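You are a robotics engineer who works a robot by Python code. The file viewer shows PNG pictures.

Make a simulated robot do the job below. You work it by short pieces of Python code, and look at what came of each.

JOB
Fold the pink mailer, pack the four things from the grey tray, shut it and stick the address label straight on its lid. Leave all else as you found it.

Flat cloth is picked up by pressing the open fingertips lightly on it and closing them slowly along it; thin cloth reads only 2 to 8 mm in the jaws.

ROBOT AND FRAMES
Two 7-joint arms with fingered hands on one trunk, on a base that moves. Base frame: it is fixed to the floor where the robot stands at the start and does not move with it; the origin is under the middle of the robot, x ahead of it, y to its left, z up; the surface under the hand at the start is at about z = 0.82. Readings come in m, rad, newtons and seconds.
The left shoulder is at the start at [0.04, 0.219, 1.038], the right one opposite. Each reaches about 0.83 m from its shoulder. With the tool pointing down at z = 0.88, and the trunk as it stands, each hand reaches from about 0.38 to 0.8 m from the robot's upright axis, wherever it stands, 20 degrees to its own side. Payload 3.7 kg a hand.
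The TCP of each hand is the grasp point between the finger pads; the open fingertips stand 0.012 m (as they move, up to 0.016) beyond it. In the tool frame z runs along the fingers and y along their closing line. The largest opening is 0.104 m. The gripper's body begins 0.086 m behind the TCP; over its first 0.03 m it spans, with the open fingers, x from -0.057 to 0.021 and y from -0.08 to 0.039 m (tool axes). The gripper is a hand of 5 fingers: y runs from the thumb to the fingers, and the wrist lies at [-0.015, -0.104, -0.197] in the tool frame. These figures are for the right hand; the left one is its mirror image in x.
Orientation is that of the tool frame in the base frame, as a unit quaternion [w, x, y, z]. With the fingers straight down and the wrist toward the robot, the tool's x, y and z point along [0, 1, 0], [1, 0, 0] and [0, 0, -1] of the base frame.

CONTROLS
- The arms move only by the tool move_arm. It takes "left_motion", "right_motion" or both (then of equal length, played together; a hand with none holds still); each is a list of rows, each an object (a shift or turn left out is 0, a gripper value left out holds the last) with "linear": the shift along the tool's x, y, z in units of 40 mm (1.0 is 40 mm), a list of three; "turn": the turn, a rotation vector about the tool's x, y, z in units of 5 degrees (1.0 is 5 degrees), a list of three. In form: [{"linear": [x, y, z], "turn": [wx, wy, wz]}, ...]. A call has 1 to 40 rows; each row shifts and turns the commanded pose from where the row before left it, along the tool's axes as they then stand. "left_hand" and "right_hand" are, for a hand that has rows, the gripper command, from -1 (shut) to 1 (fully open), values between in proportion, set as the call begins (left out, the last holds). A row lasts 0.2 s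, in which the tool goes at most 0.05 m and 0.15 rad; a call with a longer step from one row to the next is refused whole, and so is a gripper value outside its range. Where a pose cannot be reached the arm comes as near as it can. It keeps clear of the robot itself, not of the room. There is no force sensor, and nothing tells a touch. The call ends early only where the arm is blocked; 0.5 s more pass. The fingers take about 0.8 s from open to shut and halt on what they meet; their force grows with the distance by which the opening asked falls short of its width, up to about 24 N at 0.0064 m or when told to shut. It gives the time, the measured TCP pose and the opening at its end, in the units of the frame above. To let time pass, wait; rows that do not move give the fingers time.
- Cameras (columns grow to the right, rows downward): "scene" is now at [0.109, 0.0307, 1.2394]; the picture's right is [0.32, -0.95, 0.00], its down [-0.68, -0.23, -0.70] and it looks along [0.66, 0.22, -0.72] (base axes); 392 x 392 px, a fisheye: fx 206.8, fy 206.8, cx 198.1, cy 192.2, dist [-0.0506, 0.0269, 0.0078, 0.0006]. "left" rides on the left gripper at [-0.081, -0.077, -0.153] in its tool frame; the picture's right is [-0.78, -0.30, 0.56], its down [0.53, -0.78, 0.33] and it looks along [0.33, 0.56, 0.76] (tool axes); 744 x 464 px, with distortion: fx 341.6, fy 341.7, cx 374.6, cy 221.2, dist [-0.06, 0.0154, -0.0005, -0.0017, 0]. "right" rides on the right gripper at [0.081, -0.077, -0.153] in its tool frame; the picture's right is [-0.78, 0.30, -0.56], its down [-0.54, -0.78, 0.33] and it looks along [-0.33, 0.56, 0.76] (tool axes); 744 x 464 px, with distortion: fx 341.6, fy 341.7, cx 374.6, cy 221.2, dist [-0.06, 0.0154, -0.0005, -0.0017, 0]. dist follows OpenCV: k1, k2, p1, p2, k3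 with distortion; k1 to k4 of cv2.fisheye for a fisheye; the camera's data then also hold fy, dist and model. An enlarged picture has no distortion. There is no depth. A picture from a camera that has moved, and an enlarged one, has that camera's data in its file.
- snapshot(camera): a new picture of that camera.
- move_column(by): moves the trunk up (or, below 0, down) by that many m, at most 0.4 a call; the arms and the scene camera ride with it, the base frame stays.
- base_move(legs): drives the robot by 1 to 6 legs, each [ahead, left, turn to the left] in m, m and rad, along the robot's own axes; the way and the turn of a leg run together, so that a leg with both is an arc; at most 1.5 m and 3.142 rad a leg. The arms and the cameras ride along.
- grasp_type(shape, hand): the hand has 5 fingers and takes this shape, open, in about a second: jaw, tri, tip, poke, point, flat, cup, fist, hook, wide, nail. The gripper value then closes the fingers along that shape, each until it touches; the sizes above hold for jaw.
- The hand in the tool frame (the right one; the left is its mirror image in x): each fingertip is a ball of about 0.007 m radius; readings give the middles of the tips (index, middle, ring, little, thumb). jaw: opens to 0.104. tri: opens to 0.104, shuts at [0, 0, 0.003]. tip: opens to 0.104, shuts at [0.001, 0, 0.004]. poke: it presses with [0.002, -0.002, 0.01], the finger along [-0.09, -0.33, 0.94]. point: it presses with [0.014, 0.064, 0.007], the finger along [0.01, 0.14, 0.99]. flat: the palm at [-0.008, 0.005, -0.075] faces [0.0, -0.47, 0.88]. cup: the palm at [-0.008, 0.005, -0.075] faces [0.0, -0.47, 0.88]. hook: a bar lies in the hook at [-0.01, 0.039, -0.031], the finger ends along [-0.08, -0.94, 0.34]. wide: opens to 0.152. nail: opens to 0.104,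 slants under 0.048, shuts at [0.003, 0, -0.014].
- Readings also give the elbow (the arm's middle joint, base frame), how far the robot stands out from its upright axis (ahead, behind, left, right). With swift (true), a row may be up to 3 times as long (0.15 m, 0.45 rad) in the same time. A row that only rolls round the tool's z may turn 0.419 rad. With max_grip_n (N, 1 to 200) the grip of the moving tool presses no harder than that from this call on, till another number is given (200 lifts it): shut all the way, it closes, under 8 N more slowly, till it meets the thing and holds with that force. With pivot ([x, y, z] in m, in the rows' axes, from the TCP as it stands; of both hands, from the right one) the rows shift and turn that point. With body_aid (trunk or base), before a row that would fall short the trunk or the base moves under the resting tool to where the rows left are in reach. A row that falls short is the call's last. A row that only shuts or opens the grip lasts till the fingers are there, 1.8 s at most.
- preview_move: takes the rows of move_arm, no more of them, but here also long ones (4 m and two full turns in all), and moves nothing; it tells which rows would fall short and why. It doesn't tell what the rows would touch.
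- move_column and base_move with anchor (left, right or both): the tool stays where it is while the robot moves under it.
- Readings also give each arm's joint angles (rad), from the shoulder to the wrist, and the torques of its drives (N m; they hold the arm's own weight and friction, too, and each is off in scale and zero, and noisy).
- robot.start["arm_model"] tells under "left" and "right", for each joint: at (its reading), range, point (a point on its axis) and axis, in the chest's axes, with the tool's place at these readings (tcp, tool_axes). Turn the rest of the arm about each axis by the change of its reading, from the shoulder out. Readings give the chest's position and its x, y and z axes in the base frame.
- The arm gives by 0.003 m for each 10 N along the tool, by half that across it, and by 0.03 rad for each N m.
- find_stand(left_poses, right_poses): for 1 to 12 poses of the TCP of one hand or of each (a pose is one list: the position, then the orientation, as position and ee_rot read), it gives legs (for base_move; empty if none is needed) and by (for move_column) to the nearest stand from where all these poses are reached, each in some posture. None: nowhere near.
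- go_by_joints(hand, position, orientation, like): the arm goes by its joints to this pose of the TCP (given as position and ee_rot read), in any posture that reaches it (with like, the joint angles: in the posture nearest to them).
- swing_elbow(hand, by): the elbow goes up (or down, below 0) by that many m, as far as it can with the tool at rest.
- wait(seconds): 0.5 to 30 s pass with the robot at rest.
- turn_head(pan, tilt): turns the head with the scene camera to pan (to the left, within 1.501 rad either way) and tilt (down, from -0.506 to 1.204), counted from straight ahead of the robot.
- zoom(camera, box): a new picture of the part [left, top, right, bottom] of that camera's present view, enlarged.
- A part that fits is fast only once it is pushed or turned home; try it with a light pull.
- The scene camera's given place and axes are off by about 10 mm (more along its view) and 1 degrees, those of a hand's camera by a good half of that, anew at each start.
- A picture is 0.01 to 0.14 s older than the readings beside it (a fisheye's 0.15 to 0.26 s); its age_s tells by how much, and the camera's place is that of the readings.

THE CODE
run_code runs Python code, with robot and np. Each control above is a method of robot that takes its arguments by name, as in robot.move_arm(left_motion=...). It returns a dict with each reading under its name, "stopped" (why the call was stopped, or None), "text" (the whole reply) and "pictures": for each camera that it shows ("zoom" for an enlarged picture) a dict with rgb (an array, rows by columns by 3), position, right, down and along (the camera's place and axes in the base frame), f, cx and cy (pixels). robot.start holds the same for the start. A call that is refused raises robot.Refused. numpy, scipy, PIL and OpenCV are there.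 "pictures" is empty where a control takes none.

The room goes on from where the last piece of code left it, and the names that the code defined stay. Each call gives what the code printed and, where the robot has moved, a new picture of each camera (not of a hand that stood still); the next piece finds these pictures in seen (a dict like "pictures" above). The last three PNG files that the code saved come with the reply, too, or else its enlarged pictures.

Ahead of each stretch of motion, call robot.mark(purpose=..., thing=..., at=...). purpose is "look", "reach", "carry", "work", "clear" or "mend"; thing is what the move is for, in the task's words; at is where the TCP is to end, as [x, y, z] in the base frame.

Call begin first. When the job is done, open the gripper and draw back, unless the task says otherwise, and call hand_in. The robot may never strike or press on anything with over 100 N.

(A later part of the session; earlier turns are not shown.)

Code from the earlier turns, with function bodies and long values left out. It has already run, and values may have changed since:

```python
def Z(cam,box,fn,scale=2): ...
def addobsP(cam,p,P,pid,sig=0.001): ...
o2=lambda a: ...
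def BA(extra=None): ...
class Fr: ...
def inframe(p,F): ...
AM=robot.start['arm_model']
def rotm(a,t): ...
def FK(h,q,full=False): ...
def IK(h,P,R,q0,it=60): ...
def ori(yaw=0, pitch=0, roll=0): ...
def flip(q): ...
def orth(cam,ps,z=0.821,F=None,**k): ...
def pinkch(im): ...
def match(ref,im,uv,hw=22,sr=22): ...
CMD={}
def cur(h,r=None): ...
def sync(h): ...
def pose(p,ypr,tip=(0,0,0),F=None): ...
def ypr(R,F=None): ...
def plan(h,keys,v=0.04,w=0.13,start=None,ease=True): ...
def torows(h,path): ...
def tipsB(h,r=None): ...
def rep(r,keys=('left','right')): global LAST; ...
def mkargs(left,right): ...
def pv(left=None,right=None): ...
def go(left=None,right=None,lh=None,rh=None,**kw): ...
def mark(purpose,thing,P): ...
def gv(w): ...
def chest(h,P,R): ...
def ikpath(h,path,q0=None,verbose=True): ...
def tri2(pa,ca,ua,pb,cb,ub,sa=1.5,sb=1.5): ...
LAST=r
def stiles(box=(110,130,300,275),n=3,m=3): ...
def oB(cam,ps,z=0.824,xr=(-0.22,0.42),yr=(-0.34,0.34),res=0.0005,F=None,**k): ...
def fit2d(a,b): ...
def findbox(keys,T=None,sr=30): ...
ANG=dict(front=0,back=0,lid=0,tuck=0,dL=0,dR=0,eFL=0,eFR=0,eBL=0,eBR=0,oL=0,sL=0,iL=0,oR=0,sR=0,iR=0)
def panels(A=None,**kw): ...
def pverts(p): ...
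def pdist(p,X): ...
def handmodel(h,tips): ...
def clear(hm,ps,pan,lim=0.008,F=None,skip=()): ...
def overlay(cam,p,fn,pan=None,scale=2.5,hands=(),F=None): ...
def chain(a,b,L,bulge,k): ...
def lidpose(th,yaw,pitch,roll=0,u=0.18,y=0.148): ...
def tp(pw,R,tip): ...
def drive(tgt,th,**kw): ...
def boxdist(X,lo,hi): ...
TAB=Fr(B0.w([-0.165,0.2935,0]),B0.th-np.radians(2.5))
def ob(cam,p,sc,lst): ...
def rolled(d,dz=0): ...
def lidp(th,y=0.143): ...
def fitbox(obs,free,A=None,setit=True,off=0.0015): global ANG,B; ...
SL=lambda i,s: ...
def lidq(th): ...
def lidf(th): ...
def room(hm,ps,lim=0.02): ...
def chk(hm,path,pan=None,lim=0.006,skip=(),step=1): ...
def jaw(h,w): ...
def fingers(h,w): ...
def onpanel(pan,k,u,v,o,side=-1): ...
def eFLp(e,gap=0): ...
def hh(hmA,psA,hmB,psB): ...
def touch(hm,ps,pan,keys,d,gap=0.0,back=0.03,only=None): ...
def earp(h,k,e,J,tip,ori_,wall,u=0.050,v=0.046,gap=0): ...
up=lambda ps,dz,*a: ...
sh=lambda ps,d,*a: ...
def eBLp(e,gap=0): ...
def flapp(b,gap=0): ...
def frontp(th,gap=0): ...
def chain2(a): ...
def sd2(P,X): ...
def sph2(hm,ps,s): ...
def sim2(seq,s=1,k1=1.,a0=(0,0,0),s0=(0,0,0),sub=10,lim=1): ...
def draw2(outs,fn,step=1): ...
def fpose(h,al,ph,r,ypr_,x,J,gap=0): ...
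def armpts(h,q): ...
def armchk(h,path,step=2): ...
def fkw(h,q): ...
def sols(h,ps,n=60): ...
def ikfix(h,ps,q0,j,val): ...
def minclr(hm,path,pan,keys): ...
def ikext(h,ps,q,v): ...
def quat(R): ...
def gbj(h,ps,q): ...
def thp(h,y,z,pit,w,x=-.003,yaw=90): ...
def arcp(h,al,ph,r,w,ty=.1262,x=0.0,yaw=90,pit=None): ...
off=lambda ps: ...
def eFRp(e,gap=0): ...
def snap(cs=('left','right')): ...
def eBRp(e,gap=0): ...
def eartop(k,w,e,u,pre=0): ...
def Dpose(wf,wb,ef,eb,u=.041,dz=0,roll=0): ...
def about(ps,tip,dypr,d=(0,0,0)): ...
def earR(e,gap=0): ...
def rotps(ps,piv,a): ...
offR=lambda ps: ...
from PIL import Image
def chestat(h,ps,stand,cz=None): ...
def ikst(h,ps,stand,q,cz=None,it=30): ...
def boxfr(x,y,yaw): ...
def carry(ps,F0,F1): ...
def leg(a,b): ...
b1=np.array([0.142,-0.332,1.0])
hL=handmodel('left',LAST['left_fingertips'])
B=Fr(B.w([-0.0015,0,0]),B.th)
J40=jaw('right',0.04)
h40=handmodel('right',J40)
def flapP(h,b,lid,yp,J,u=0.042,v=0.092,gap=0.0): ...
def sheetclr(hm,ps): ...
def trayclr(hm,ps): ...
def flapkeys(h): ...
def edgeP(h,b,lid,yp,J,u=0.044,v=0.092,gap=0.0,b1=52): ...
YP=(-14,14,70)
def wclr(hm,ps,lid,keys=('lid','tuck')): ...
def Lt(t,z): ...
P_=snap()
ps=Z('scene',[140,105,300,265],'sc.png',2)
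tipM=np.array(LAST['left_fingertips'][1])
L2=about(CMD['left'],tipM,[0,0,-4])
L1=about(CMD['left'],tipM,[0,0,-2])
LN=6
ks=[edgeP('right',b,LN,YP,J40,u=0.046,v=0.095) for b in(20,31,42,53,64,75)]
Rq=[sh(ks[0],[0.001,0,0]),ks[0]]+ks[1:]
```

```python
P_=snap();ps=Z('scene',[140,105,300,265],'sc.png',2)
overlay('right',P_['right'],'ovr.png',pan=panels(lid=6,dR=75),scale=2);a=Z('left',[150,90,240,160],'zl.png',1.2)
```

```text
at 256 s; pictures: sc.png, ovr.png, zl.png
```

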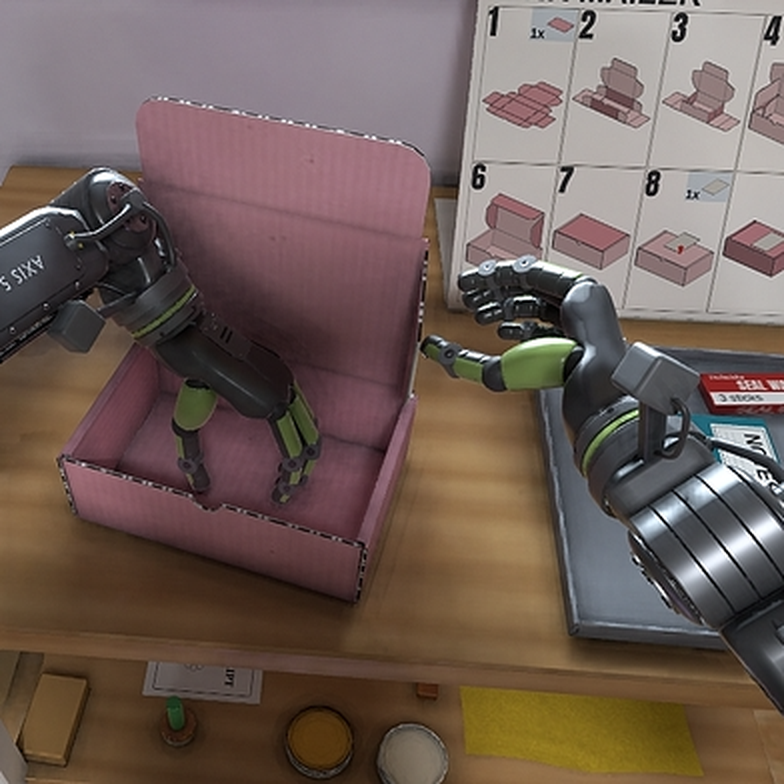

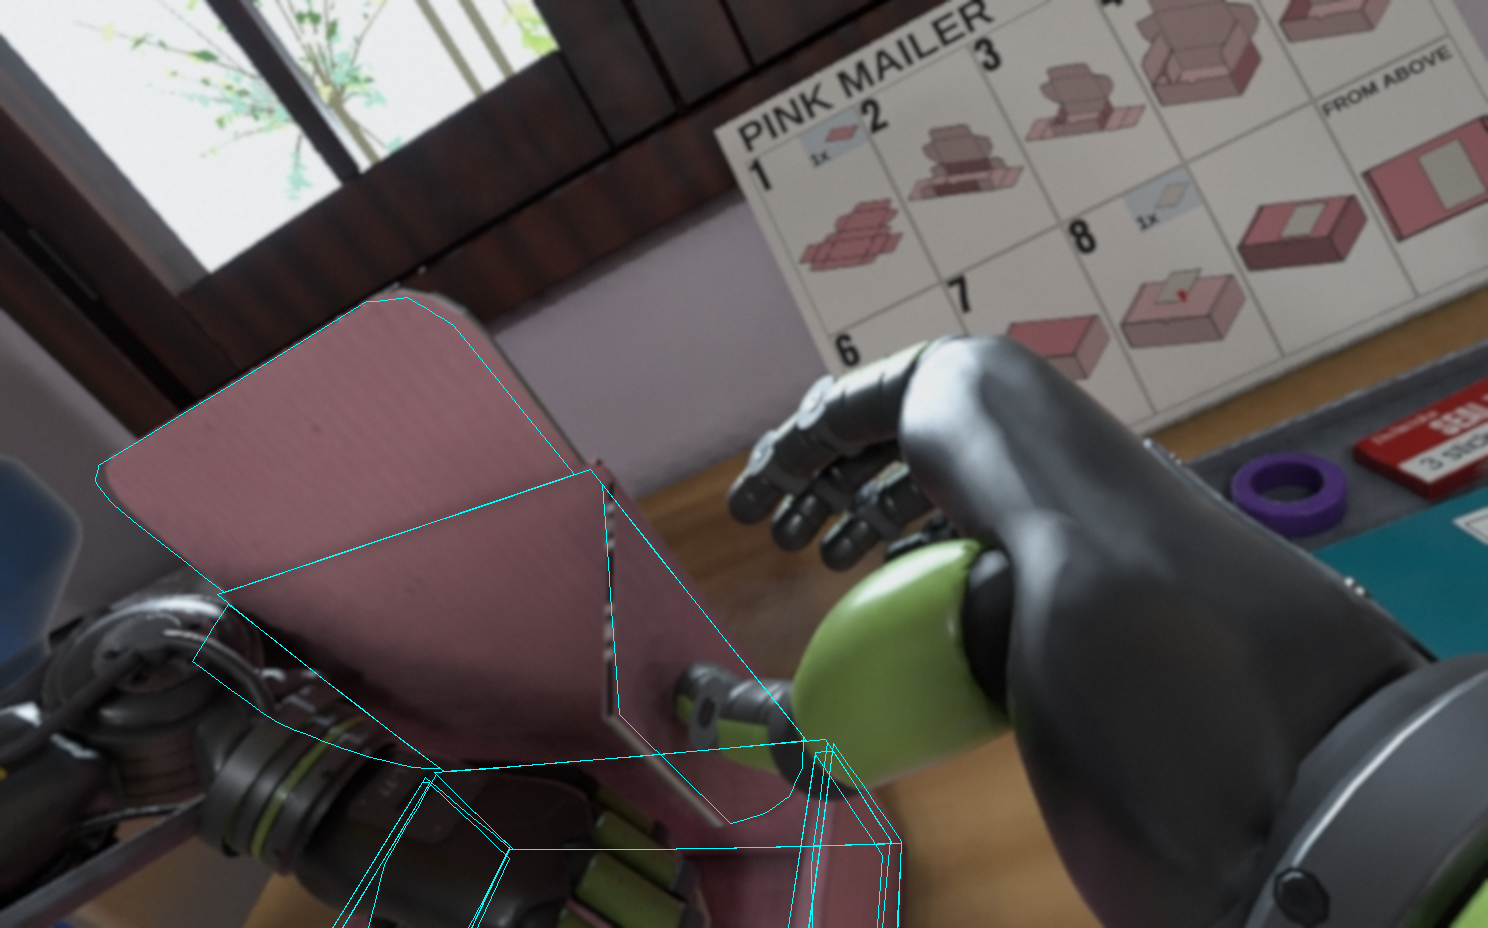

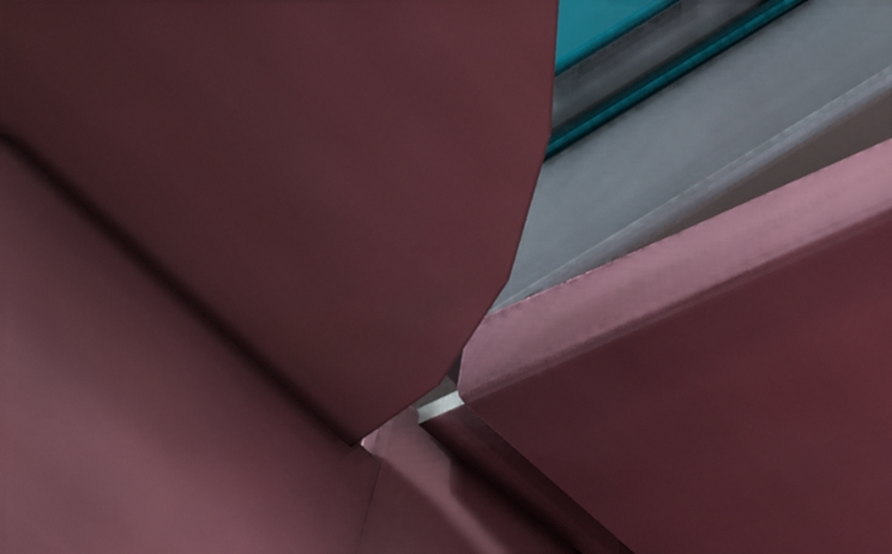

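```python
J16=jaw('right',0.016);h16=handmodel('right',J16);J03=jaw('right',0.004)
A1=[flapP('right',b,l,(yw,pt,70),J40,u=0.044,v=0.095) for b,l,yw,pt in[(88,3,-12,11),(100,0,-9,8),(113,-1,-6,5)]]
for k,b in zip(A1,(88,100,113)): print(np.round(B.l(k[0]),3),clear(h40,k,panels(lid=5,dR=b),0.015))
def pinchP(h,inw,lid,yp,v=0.095,n=0.0015):
    s=-1 if h=='right' else 1;return pose(onpanel(panels(lid=lid),'lid',v,s*(.105-inw),n,side=1),yp,(0,0,0.003))
A2=[pinchP('right',0.017,2,(-4,2,70),n=0.007),pinchP('right',0.027,2,(-2,0,70),n=0.003),pinchP('right',0.034,2,(-1,0,70))]
for k in A2: print(np.round(B.l(k[0]),3),clear(h16,k,panels(lid=3,dR=160),0.01,skip=('dR',)),hh(h16,k,hL,cur('left')))
ikpath('right',A1+A2)
go(right=A1)
go(right=A2,rh=gv(0.016),max_grip_n=8)
print(tipsB('right'))
```

```text
[ 0.06  -0.124  0.996] thumb/dR:0 thumbM/dR:12 index/lid:14 index/dR:14
[ 0.065 -0.113  0.997] thumb/dR:-1 index/dR:10 index/lid:10 middle/dR:13 middle/lid:13 thumbM/dR:14
[ 0.068 -0.102  0.996] thumb/dR:-4 index/lid:13 middle/lid:13 middle/dR:13 thumbM/dR:13 index/dR:14
[ 0.072 -0.091  0.991] index/lid:1 middle/lid:1 ring/lid:2 little/lid:8 indexM/lid:10 thumb/palm:86
[ 0.076 -0.081  0.99 ] middle/lid:5 index/lid:5 ring/lid:6 little/lid:6 thumb/lid:9 thumb/palm:82
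[ 0.078 -0.074  0.99 ] middle/lid:7 index/lid:7 thumb/lid:7 ring/lid:7 little/lid:8 thumb/palm:79
right 0.49(j4) 0.53(j4) 0.58(j4) 0.63(j4) 0.68(j4) 0.71(j4)
t 257.2 stopped None
  right [ 0.0666 -0.1016  0.9974] [-5.7  5.  69.7] w 0.0407 jaw err mm [-1.4  0.3  1.5] rot [-0.3  0.   0.3] 
    q [0.417, 0.627, -0.581, 1.951, 0.281, -0.614, 1.772] tq [10.73, 3.53, 6.34, 5.5, -0.2, 1.18, 0.1]
t 258.3 stopped None
  right [ 0.0769 -0.0742  0.9909] [-1.  -0.  70.2] w 0.0244 jaw err mm [-1.  -0.4  0.5] rot [ 0.2  0.  -0. ] 
    q [0.559, 0.618, -0.688, 1.819, 0.487, -0.578, 1.709] tq [11.97, 1.96, 6.44, 5.28, -0.24, 1.13, 0.14]
[[ 0.094  -0.0697  0.9956]
 [ 0.0959 -0.0756  0.9796]
 [ 0.0932 -0.083   0.964 ]
 [ 0.0938 -0.1006  0.9555]
 [ 0.0609 -0.0725  0.9895]]
at 258 s; pictures: scene, right
```

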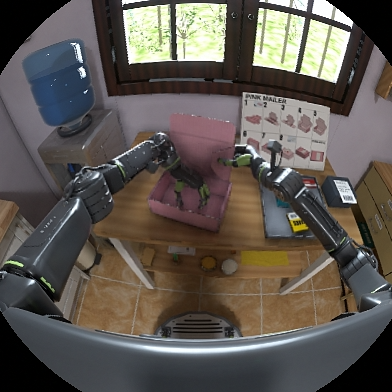

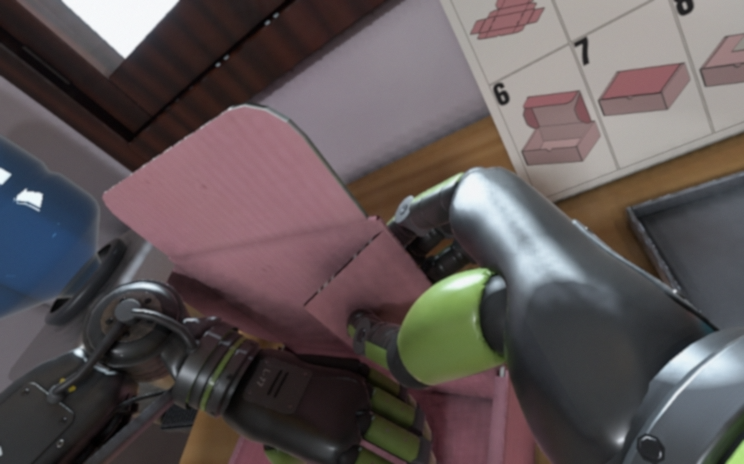

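```python
go(right=[CMD['right']],rh=-1,max_grip_n=7)
print(tipsB('right'))
```

```text
t 259.1 stopped None
  right [ 0.0771 -0.0738  0.9911] [-1.2 -0.  70.1] w 0.0196 jaw err mm [-0.7 -0.   0.7] rot [ 0.1  0.  -0.2] 
    q [0.559, 0.616, -0.686, 1.82, 0.483, -0.579, 1.709] tq [11.78, 2.97, 6.17, 5.13, -0.02, 1.24, 0.1]
[[ 0.0923 -0.0683  0.9951]
 [ 0.093  -0.0748  0.9798]
 [ 0.0901 -0.0822  0.9645]
 [ 0.0907 -0.0986  0.956 ]
 [ 0.062  -0.071   0.9908]]
at 259 s; pictures: scene, right, left
```

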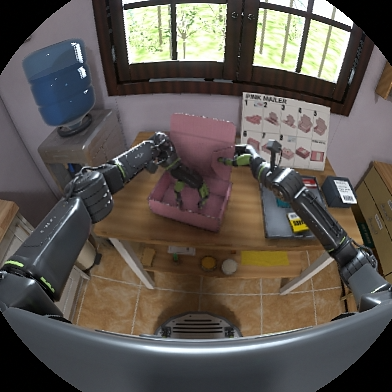

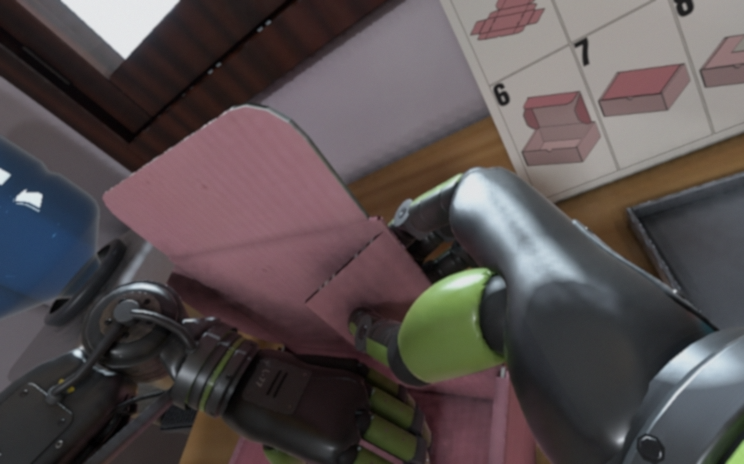

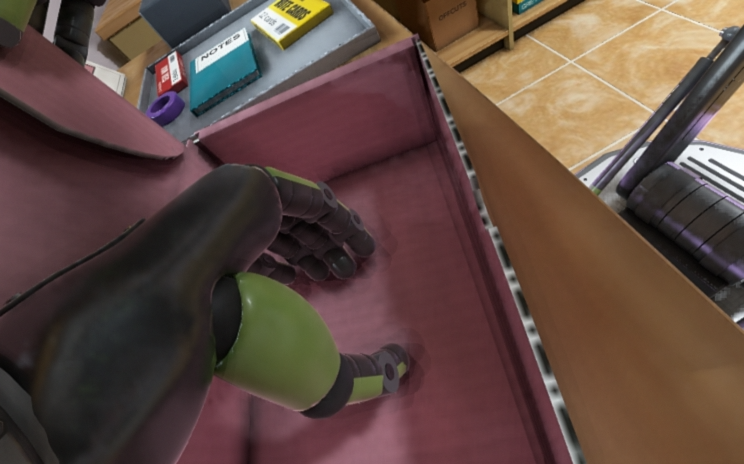

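```python
pz=Z('right',[240,170,500,400],'zr.png',1.5);ps=Z('scene',[140,105,300,265],'sc.png',2)
```

```text
at 259 s; pictures: zr.png, sc.png
```

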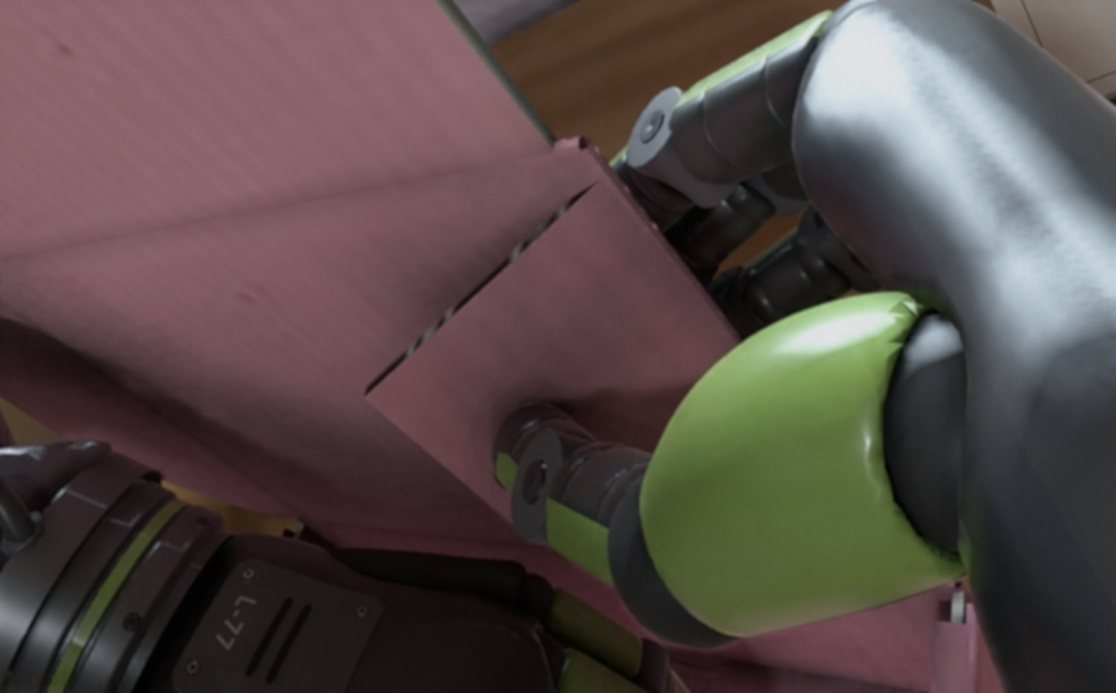

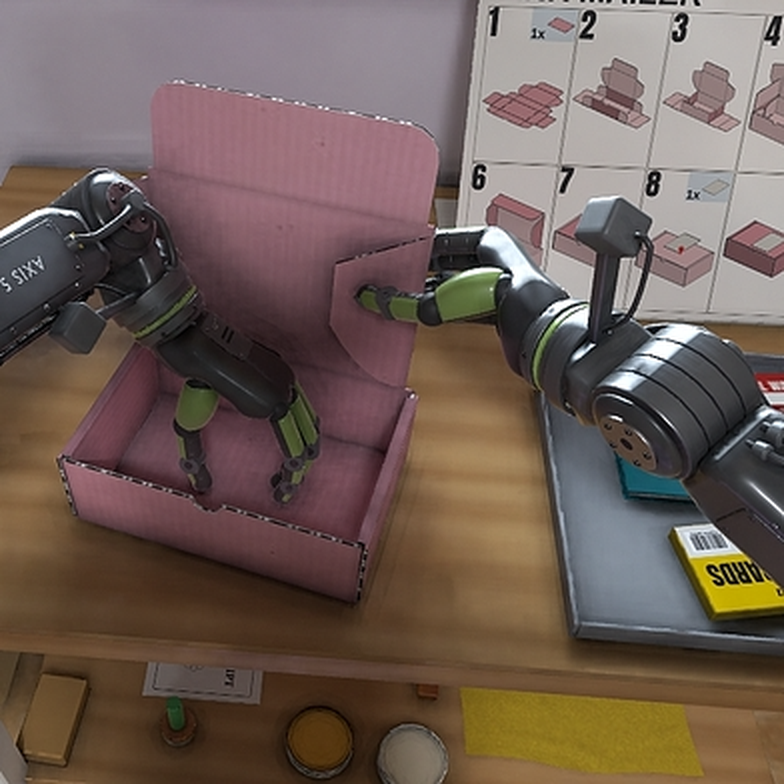

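```python
fitbox(ob('right',pz,1.5,[((367,394),'dR',(.063,.115,0)),((572,146),'lid',(.143,-.105,0))])+ob('scene',ps,2,[((62,459),'front',(.072,.113,0)),((361,545),'front',(.072,-.113,0)),((334,264),'dR',(.063,.115,0)),((331,323),'dR',(.063,.063,0)),((434,228),'lid',(.143,-.105,0))]),['x','y','th','lid','dR'],A=dict(ANG,lid=2,dR=160),setit=False)
pan=panels(lid=1,dR=160);T=tipsB('right');p=pan['lid'];print(np.round([[(t-p[0])@p[i] for i in(1,2,3)] for t in T],4))
```

```text
{'x': 1.0, 'y': 0.5, 'th': 0.1, 'lid': -1.0, 'dR': 159.6} res [2.3 0.9 0.8 0.3 1.1 1.7 2.2]
[[ 0.1012 -0.0683 -0.011 ]
 [ 0.0859 -0.0748 -0.0123]
 [ 0.0705 -0.0822 -0.0098]
 [ 0.062  -0.0986 -0.0108]
 [ 0.0958 -0.071   0.0191]]
at 259 s; pictures: none, as the robot has not moved
```

```python
go(right=[CMD['right']]*3,rh=-1,max_grip_n=24)
print(tipsB('right'))
pz=Z('right',[240,170,500,400],'zr.png',1.5);ps=Z('scene',[140,105,300,265],'sc.png',2)
```

```text
t 260.9 stopped None
  right [ 0.0769 -0.0737  0.9908] [-1.2  0.2 70.1] w 0.0084 jaw err mm [-1.   0.1  0.4] rot [ 0.1 -0.2 -0.2] 
    q [0.557, 0.616, -0.686, 1.82, 0.482, -0.576, 1.709] tq [11.59, 3.92, 6.74, 4.85, -0.13, 1.2, 0.09]
[[ 0.0868 -0.0689  0.9962]
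 [ 0.0864 -0.0754  0.9796]
 [ 0.0864 -0.0832  0.9656]
 [ 0.0869 -0.0991  0.955 ]
 [ 0.0701 -0.0719  0.9909]]
at 261 s; pictures: scene, right, left, zr.png, sc.png
```

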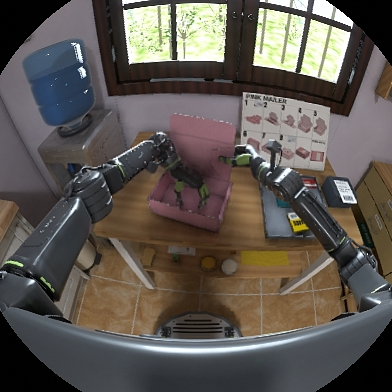

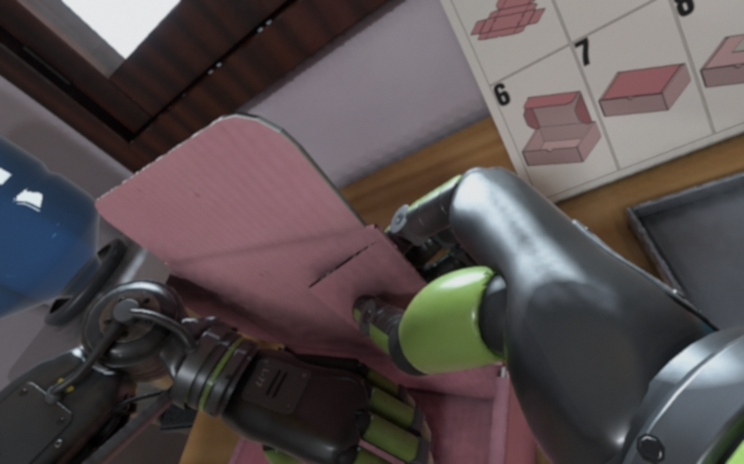

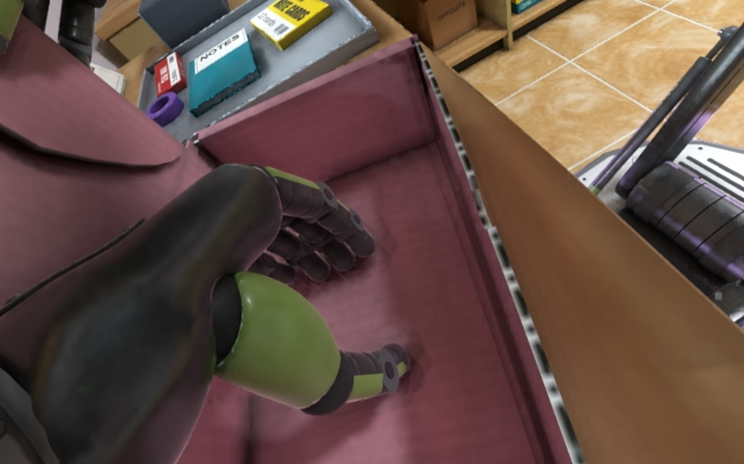

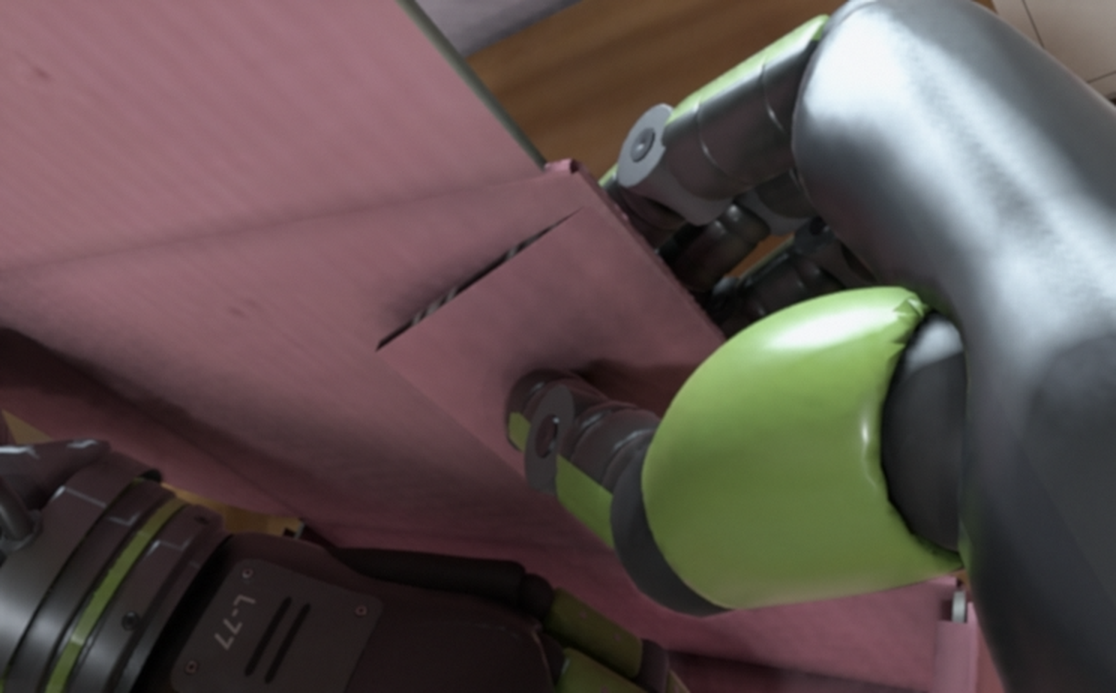

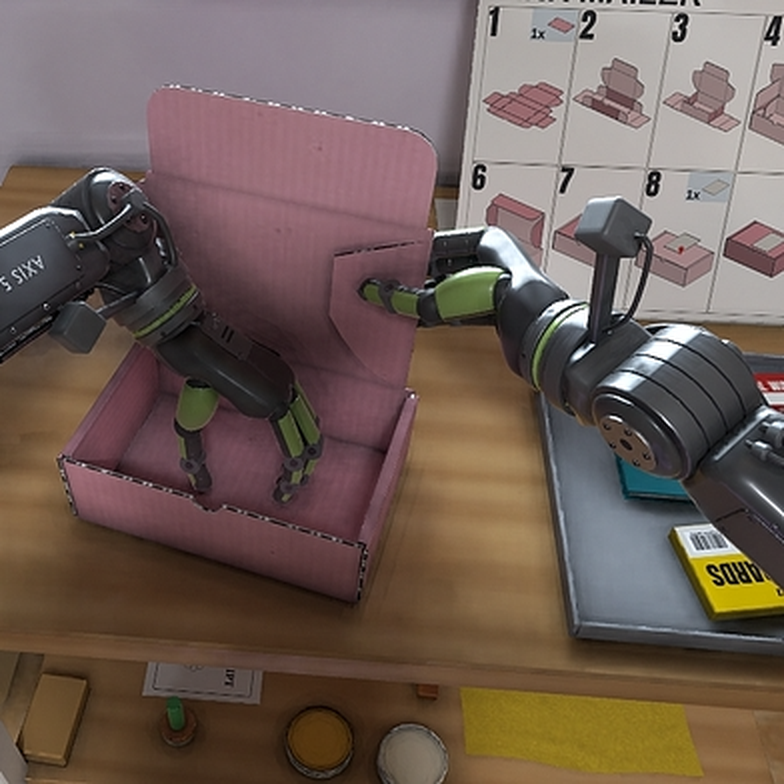

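```python
ANG['dR']=174;ANG['lid']=1;ANG['dL']=2
JL40=jaw('left',0.04);hL40=handmodel('left',JL40)
def leftflap(yw0,lid=1):
    YL=(yw0,6,-70)
    return [edgeP('left',b,lid,YL,JL40,u=0.046,v=0.095,gap=g,b1=b1) for b,g in[(0,0.012),(0,0),(15,0),(30,0),(45,0),(60,0),(75,0)]]
for yw0,b1 in((14,52),(24,62),(34,72)):
    ks=leftflap(yw0);print('yaw',yw0,[clear(hL40,k,panels(dL=b),0.004) for k,b in zip(ks,(0,0,15,30,45,60,75))])
    S=sols('left',ks[0],40)
    rg=np.array(AM['left']['range'])
    for q in S[:8]: print('   ',np.round(q,2),round(np.minimum(q-rg[:,0],rg[:,1]-q).min(),2),np.round(TAB.l(armpts('left',q))[[3,5]],2).tolist())
print(LAST['left_joint angles'],TAB.l(armpts('left',LAST['left_joint angles'])))
```

```text
yaw 14 ['', 'thumbM/dL:-1 thumb/dL:1', 'thumbM/dL:-0 thumb/dL:1', 'thumbM/dL:-0 thumb/dL:2', 'thumbM/dL:0 thumb/dL:2', 'thumb/dL:-0 thumbM/dL:3', 'thumb/dL:-0']
yaw 24 ['', 'thumbM/dL:-1 thumb/dL:1', 'thumbM/dL:-1 thumb/dL:1', 'thumbM/dL:-0 thumb/dL:2', 'thumbM/dL:0 thumb/dL:2', 'thumbM/dL:0 thumb/dL:1', 'thumb/dL:-0']
    [ 1.04  0.03  0.6   0.61  0.85 -1.16 -0.21] 0.43 [[-0.08, -0.13, 1.05], [0.19, -0.01, 1.03]]
    [ 1.35  0.48 -1.8   0.61  0.26  0.66  2.55] 0.45 [[-0.09, -0.02, 1.13], [0.19, -0.01, 1.03]]
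    [ 1.48 -0.02  2.31  0.61  2.48  1.21  2.42] 0.26 [[-0.05, -0.14, 1.16], [0.19, -0.01, 1.03]]
    [ 1.01  0.31 -0.38  0.61  1.78 -0.86 -0.11] 0.57 [[-0.1, -0.06, 1.05], [0.19, -0.01, 1.03]]
    [ 0.99  0.17  0.1   0.61  1.31 -1.02 -0.12] 0.57 [[-0.09, -0.09, 1.04], [0.19, -0.01, 1.03]]
    [ 1.15 -0.07  1.11  0.61  0.4  -1.25 -0.35] 0.33 [[-0.07, -0.15, 1.08], [0.19, -0.01, 1.03]]
    [ 1.06  0.39 -0.71  0.61 -1.03  0.77  2.98] 0.02 [[-0.1, -0.04, 1.07], [0.19, -0.01, 1.03]]
    [ 1.46  0.43 -2.2   0.61 -2.4  -0.71 -0.75] 0.36 [[-0.08, -0.03, 1.15], [0.19, -0.01, 1.03]]
yaw 34 ['', 'thumbM/dL:-1 thumb/dL:1', 'thumbM/dL:-1 thumb/dL:1', 'thumbM/dL:-0 thumb/dL:1', 'thumbM/dL:-0 thumb/dL:2', 'thumbM/dL:0 thumb/dL:2', 'thumb/dL:-0 thumbM/dL:1']
    [ 0.88  0.42 -0.52  0.93 -1.45  0.58 -2.93] 0.08 [[-0.13, -0.03, 1.02], [0.16, -0.03, 1.03]]
    [ 1.42  0.6  -1.92  0.93  0.74  0.35  2.17] 0.65 [[-0.11, 0.02, 1.15], [0.16, -0.03, 1.03]]
    [ 1.48  0.58 -2.06  0.93 -2.19 -0.4  -1.08] 0.5 [[-0.1, 0.01, 1.16], [0.16, -0.03, 1.03]]
    [ 0.83  0.09  0.21  0.93  1.05 -0.93  0.11] 0.49 [[-0.12, -0.12, 1.0], [0.16, -0.03, 1.03]]
    [ 1.6  -0.13  2.39  0.93  2.58  1.17  2.27] 0.18 [[-0.04, -0.17, 1.19], [0.16, -0.03, 1.03]]
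    [ 0.86  0.39 -0.45  0.93  1.62 -0.61  0.22] 0.79 [[-0.13, -0.04, 1.02], [0.16, -0.03, 1.03]]
[1.218, 0.082, -1.372, 0.508, -1.15, 1.445, 1.775] [[-0.357  -0.236   1.1971]
 [-0.3622 -0.1677  1.1972]
 [-0.2739 -0.153   1.1646]
 [-0.0638 -0.1382  1.0919]
 [ 0.0272 -0.1511  1.065 ]
 [ 0.2096 -0.2177  1.0206]
 [ 0.1948 -0.2514  0.9797]]
at 261 s; pictures: none, as the robot has not moved
```

```python
YL=(28,6,-70);b1=66
eL_=lambda b,g=0,yp=YL,lid=1:edgeP('left',b,lid,yp,JL40,u=0.046,v=0.095,gap=g,b1=b1)
behL=eL_(2,0.014)
c0=cur('left');l1=up(c0,0.003);l2=pose([-0.024,0.008,0.865],(-76,2,-9));l3=pose([-0.035,0.05,0.925],(-58,3,-12));l4=pose([-0.02,0.17,0.965],(-22,5,-38));l5=pose([0.06,0.225,0.99],(12,6,-62));l6=sh(behL,[0.0,0.022,0])
pL=[up(CMD['left'],0.009),l1]+plan('left',[l2,l3,l4,l5,l6,behL+(0.02,)],start=l1,v=0.04,w=0.135)
hL50=handmodel('left',jaw('left',0.05))
print(len(pL));chk(hL50,pL[1:],panels(),0.008,skip=('floor',));print([hh(hL50,k,handmodel('right',LAST['right_fingertips']),cur('right')) for k in pL[:8:2]])
q=ikpath('left',pL);print(np.round(q,2));pv(left=pL);armchk('left',pL,4)
```

```text
21
  row 0 wrist/dL:-7 wrist/lid:-5 wrist/tuck:-0 ring/table:7
  row 19 thumbM/dL:4 thumb/dL:6
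['palm/ring:84', 'palm/thumb:79', 'middleP/thumb:92', 'middleP/thumb:120']
left 0.35(j4) 0.46(j4) 0.64(j2) 0.80(j2) 0.78(j7) 0.67(j7) 0.65(j7) 0.63(j7) 0.61(j7) 0.59(j7) 0.56(j7) 0.52(j7) 0.50(j7) 0.48(j7) 0.46(j7) 0.43(j7) 0.40(j7) 0.40(j7) 0.41(j7) 0.49(j7) 0.54(j7)
[ 1.37  0.54 -1.83  0.76  0.38  0.52  2.46]
every row is in reach
left fingertips at the last pose, as now bent (base frame): [[0.528, 0.606, 1.003], [0.526, 0.612, 0.987], [0.524, 0.621, 0.973], [0.517, 0.637, 0.964], [0.471, 0.574, 0.99]]
0 el[-0.06 -0.16  1.09] wr[ 0.21 -0.22  1.01]
4 el[-0.09 -0.01  1.13] wr[ 0.15 -0.16  1.09]
8 el[-0.12  0.04  1.16] wr[ 0.16 -0.04  1.11]
12 el[-0.13  0.05  1.16] wr[0.15 0.05 1.09]
16 el[-0.12  0.03  1.14] wr[0.16 0.07 1.06]
20 el[-0.1  -0.    1.14] wr[ 0.18 -0.02  1.03]
at 261 s; pictures: scene
```

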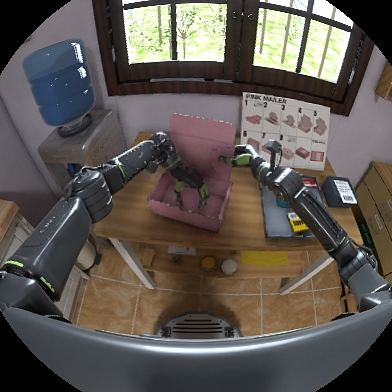

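```python
mark('reach','left dust flap of the mailer',behL[0])
go(left=pL,lh=gv(0.04))
```

```text
t 266.2 stopped None
  left [0.1319 0.1829 0.9962] [ 28.    6.3 -70.2] w 0.0385 jaw err mm [-3.7 -1.   3.8] rot [-0.  -0.4  0. ] 
    q [1.093, 0.557, -1.079, 0.857, -0.681, 0.508, 2.995] tq [16.58, 3.06, 5.23, 2.99, 0.39, -0.34, -0.2]
at 266 s; pictures: scene, left
```

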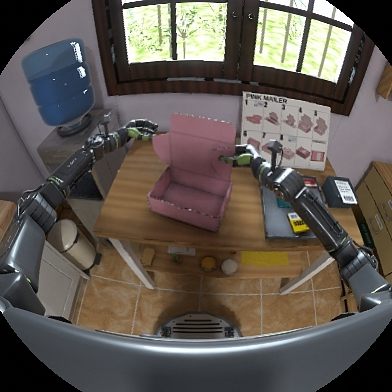

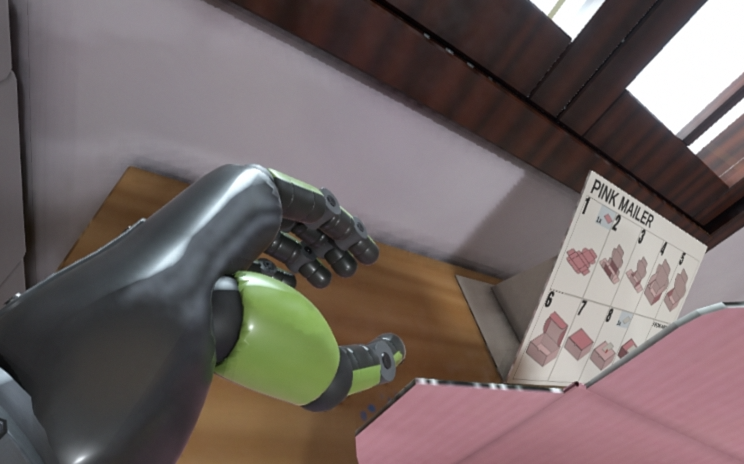

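```python
P_=snap();ps=Z('scene',[130,100,270,240],'sc.png',2.4)
overlay('left',P_['left'],'ovl.png',scale=2);overlay('right',P_['right'],'ovr.png',scale=1.5)
```

```text
at 266 s; pictures: sc.png, ovl.png, ovr.png
```

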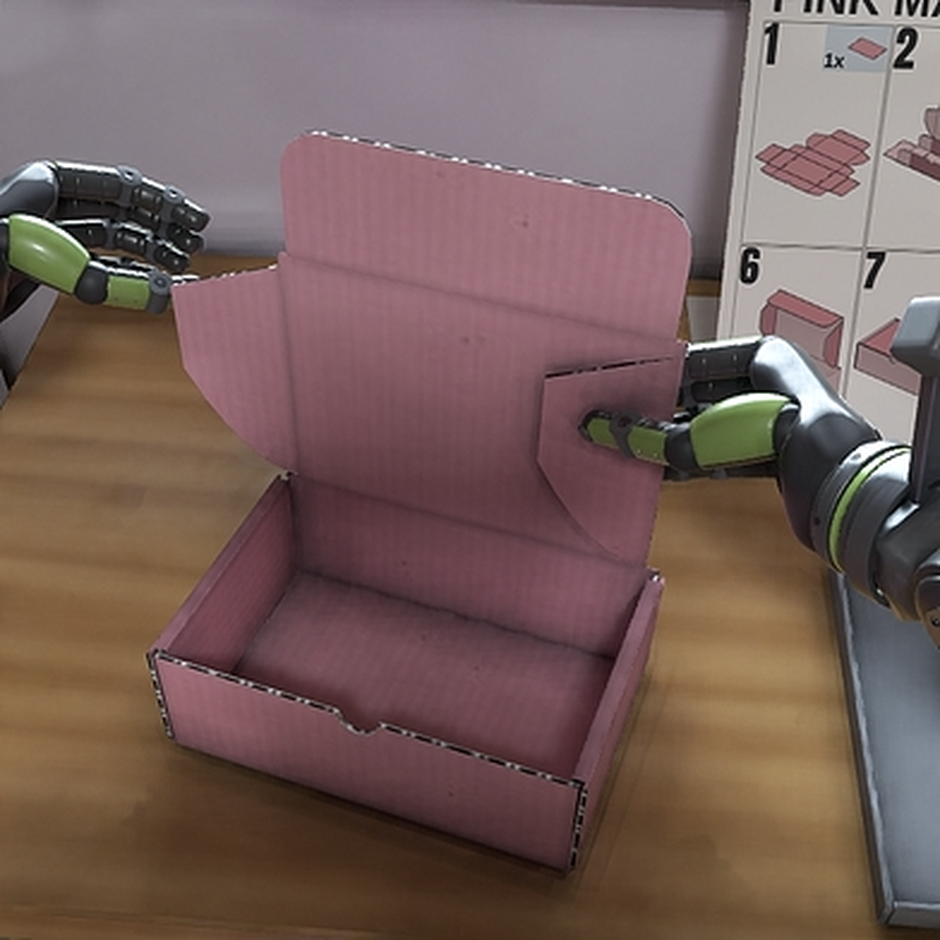

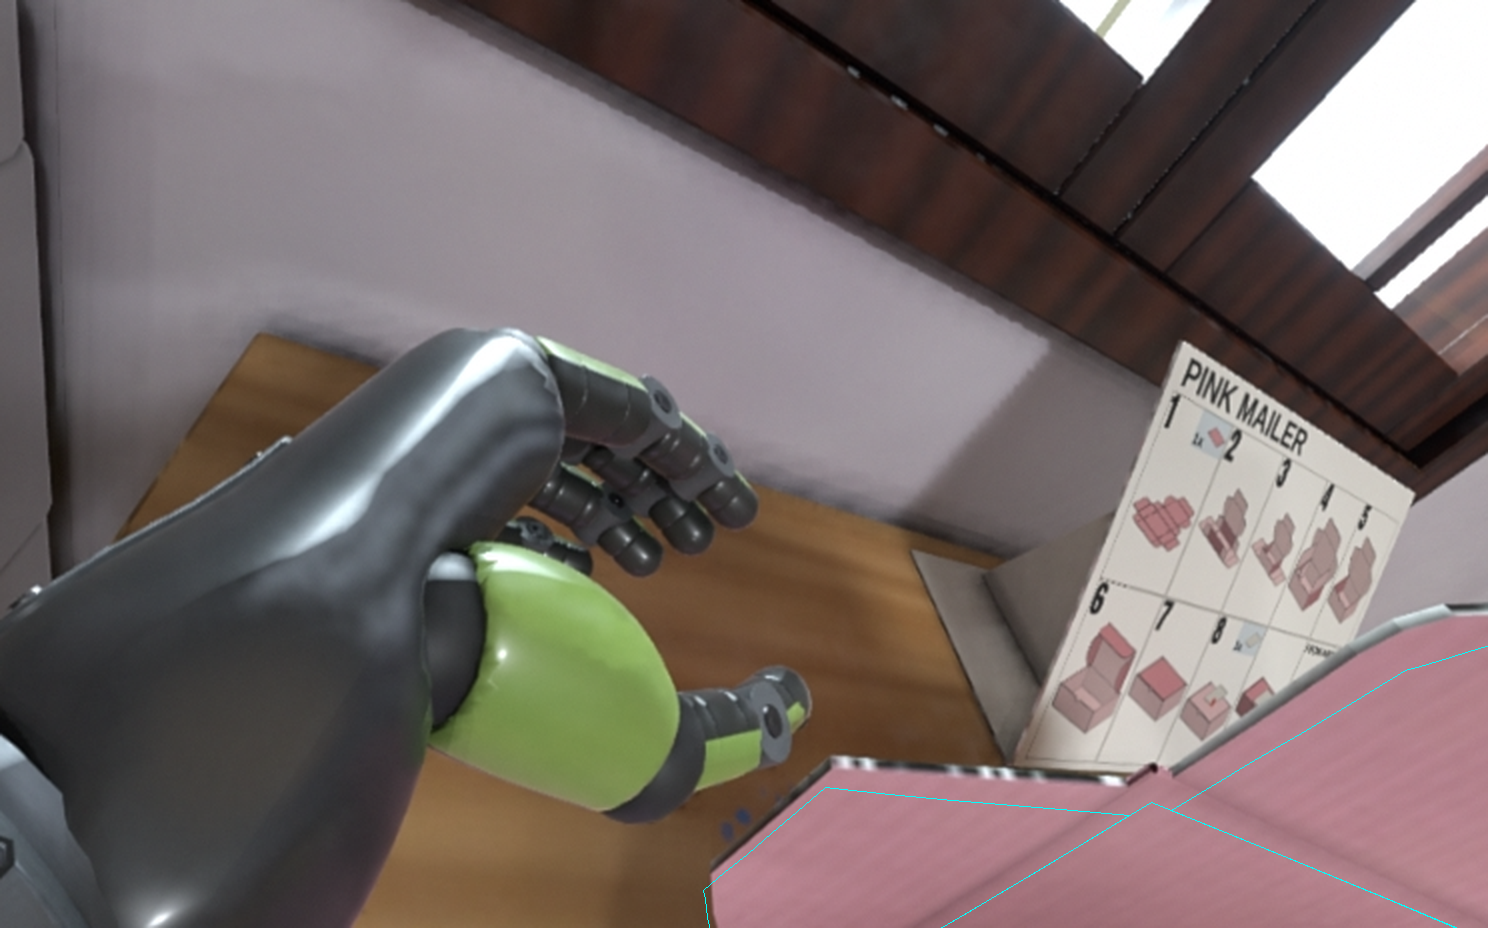

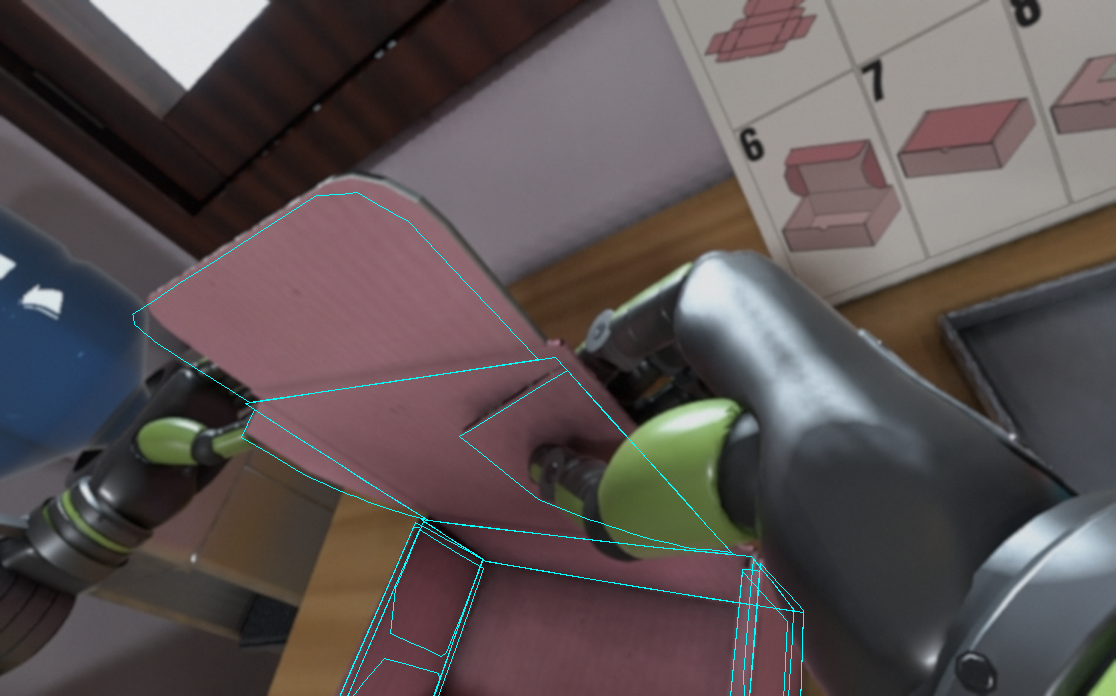

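```python
OB=ob('left',P_['left'],2,[((1152,768),'lid',(.143,.105,0)),((833,762),'dL',(.063,.115,0)),((712,868),'dL',(.063,.063,0))])+ob('right',P_['right'],1.5,[((553,343),'lid',(.143,-.105,0)),((460,433),'dR',(.063,.115,0))])+ob('scene',ps,2.4,[((157,654),'front',(.072,.113,0)),((582,786),'front',(.072,-.113,0)),((172,740),'front',(0,.115,-.0015)),((570,872),'front',(0,-.115,-.0015)),((173,288),'dL',(.063,.115,0)),((184,368),'dL',(.063,.063,0)),((282,254),'lid',(.143,.105,0)),((683,343),'lid',(.143,-.105,0)),((545,377),'dR',(.063,.115,0))])
fitbox(OB,['x','y','th','lid','dL','dR','rx','ry','z'],setit=False)
fitbox(OB,['x','y','th','lid','dL','dR'])
print(TAB.l(B.w([0,0,0])),np.degrees(B.th-TAB.th),clear(handmodel('left',LAST['left_fingertips']),cur('left'),panels(),0.02))
l0=ANG['lid'];erL=np.array([-0.003,-0.001,0.003])
S1=[sh(eL_(b,0,(yw,pt,-70),l0),-erL) for b,yw,pt in[(0,28,6),(11,28,6),(22,28,6),(34,28,6),(46,28,6),(58,28,6),(70,26,5),(82,22,4),(94,17,2),(106,12,1)]]
for k,b in zip(S1,(0,11,22,34,46,58,70,82,94,106)): print(np.round(B.l(k[0]),3),clear(hL40,sh(k,erL),panels(dL=b),0.008))
ikpath('left',S1);pv(left=S1)
```

```text
{'x': -0.0, 'y': -0.1, 'th': -1.3, 'lid': 1.9, 'dL': 4.8, 'dR': 170.9, 'rx': -0.3, 'ry': 2.0, 'z': 4.8} res [1.2 0.1 0.8 0.7 1.  1.1 1.1 0.6 0.8 1.6 0.9 1.8 1.8 1.5]
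{'x': 5.6, 'y': 1.6, 'th': -1.3, 'lid': 0.6, 'dL': 6.4, 'dR': 170.4} res [3.3 1.2 1.  2.2 0.7 1.7 2.6 2.9 1.8 1.1 0.8 1.7 2.  1.4]
[ 0.1516 -0.3218  0.    ] -16.440941459109496 thumbM/dL:1 thumb/dL:3
[0.128 0.184 0.99 ] thumbM/dL:-1 thumb/dL:1
[0.116 0.184 0.99 ] thumbM/dL:-1 thumb/dL:1
[0.104 0.18  0.991] thumbM/dL:-0 thumb/dL:1
[0.092 0.175 0.991] thumbM/dL:-0 thumb/dL:2
[0.082 0.166 0.992] thumbM/dL:0 thumb/dL:2
[0.074 0.156 0.992] thumbM/dL:0 thumb/dL:2
[0.068 0.145 0.992] thumb/dL:0 thumbM/dL:2
[0.065 0.134 0.991] thumb/dL:0 thumbM/dL:7
[0.064 0.123 0.99 ] thumb/dL:0
[0.065 0.111 0.99 ] index/lid:-0 index/dL:-0 thumb/dL:0 middle/lid:3 middle/dL:3
left 0.25(j7) 0.42(j7) 0.56(j7) 0.66(j7) 0.73(j3) 0.74(j3) 0.69(j3) 0.62(j3) 0.56(j3) 0.49(j7)
every row is in reach
left fingertips at the last pose, as now bent (base frame): [[0.469, 0.518, 0.997], [0.467, 0.524, 0.981], [0.466, 0.533, 0.968], [0.464, 0.551, 0.957], [0.415, 0.507, 0.991]]
at 266 s; pictures: scene
```

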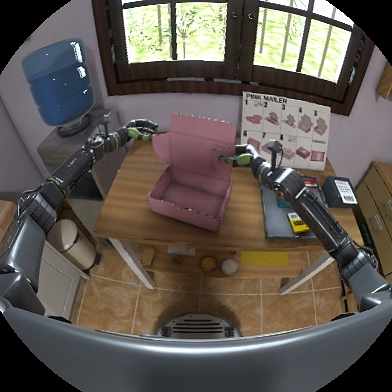

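```python
Rq=[up(CMD['right'],-0.004),up(CMD['right'],-0.007)]
mark('work','left dust flap of the mailer',S1[6][0])
go([S1[0]]+S1[:7],Rq)
```

```text
t 268.4 stopped None
  left [0.0636 0.1465 0.9927] [ 26.1   5.3 -69.9] w 0.0393 jaw err mm [-4.4  1.6  1. ] rot [ 0.2 -0.2  0.1] 
    q [1.147, 0.785, -1.384, 1.258, -0.335, 0.309, 2.869] tq [13.83, 2.6, 6.81, 3.29, 0.32, 0.37, -0.17]
  right [ 0.0752 -0.0734  0.9881] [ 0.6  0.6 70.4] w 0.0059 jaw err mm [1.3 0.4 4.7] rot [ 0.4 -0.6  0.3] 
    q [0.552, 0.623, -0.688, 1.819, 0.485, -0.553, 1.698] tq [5.61, 3.76, 1.87, 1.76, 0.31, -0.83, -0.09]
at 268 s; pictures: scene, left
```

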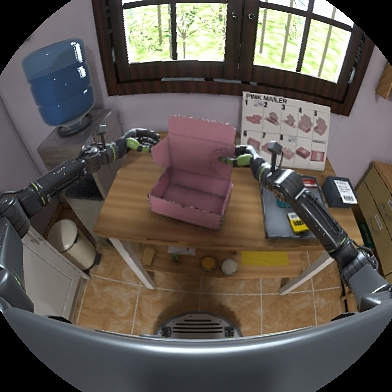

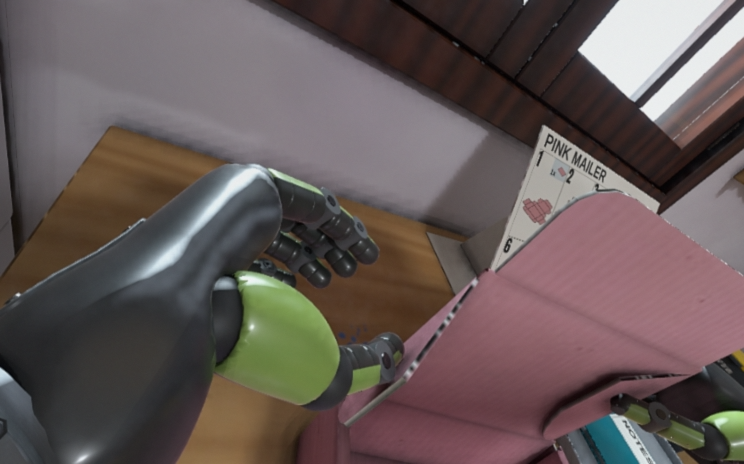

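```python
P_=snap();ps=Z('scene',[130,100,270,240],'sc.png',2.4)
overlay('left',P_['left'],'ovl.png',pan=panels(dL=70),scale=2)
```

```text
at 268 s; pictures: sc.png, ovl.png
```

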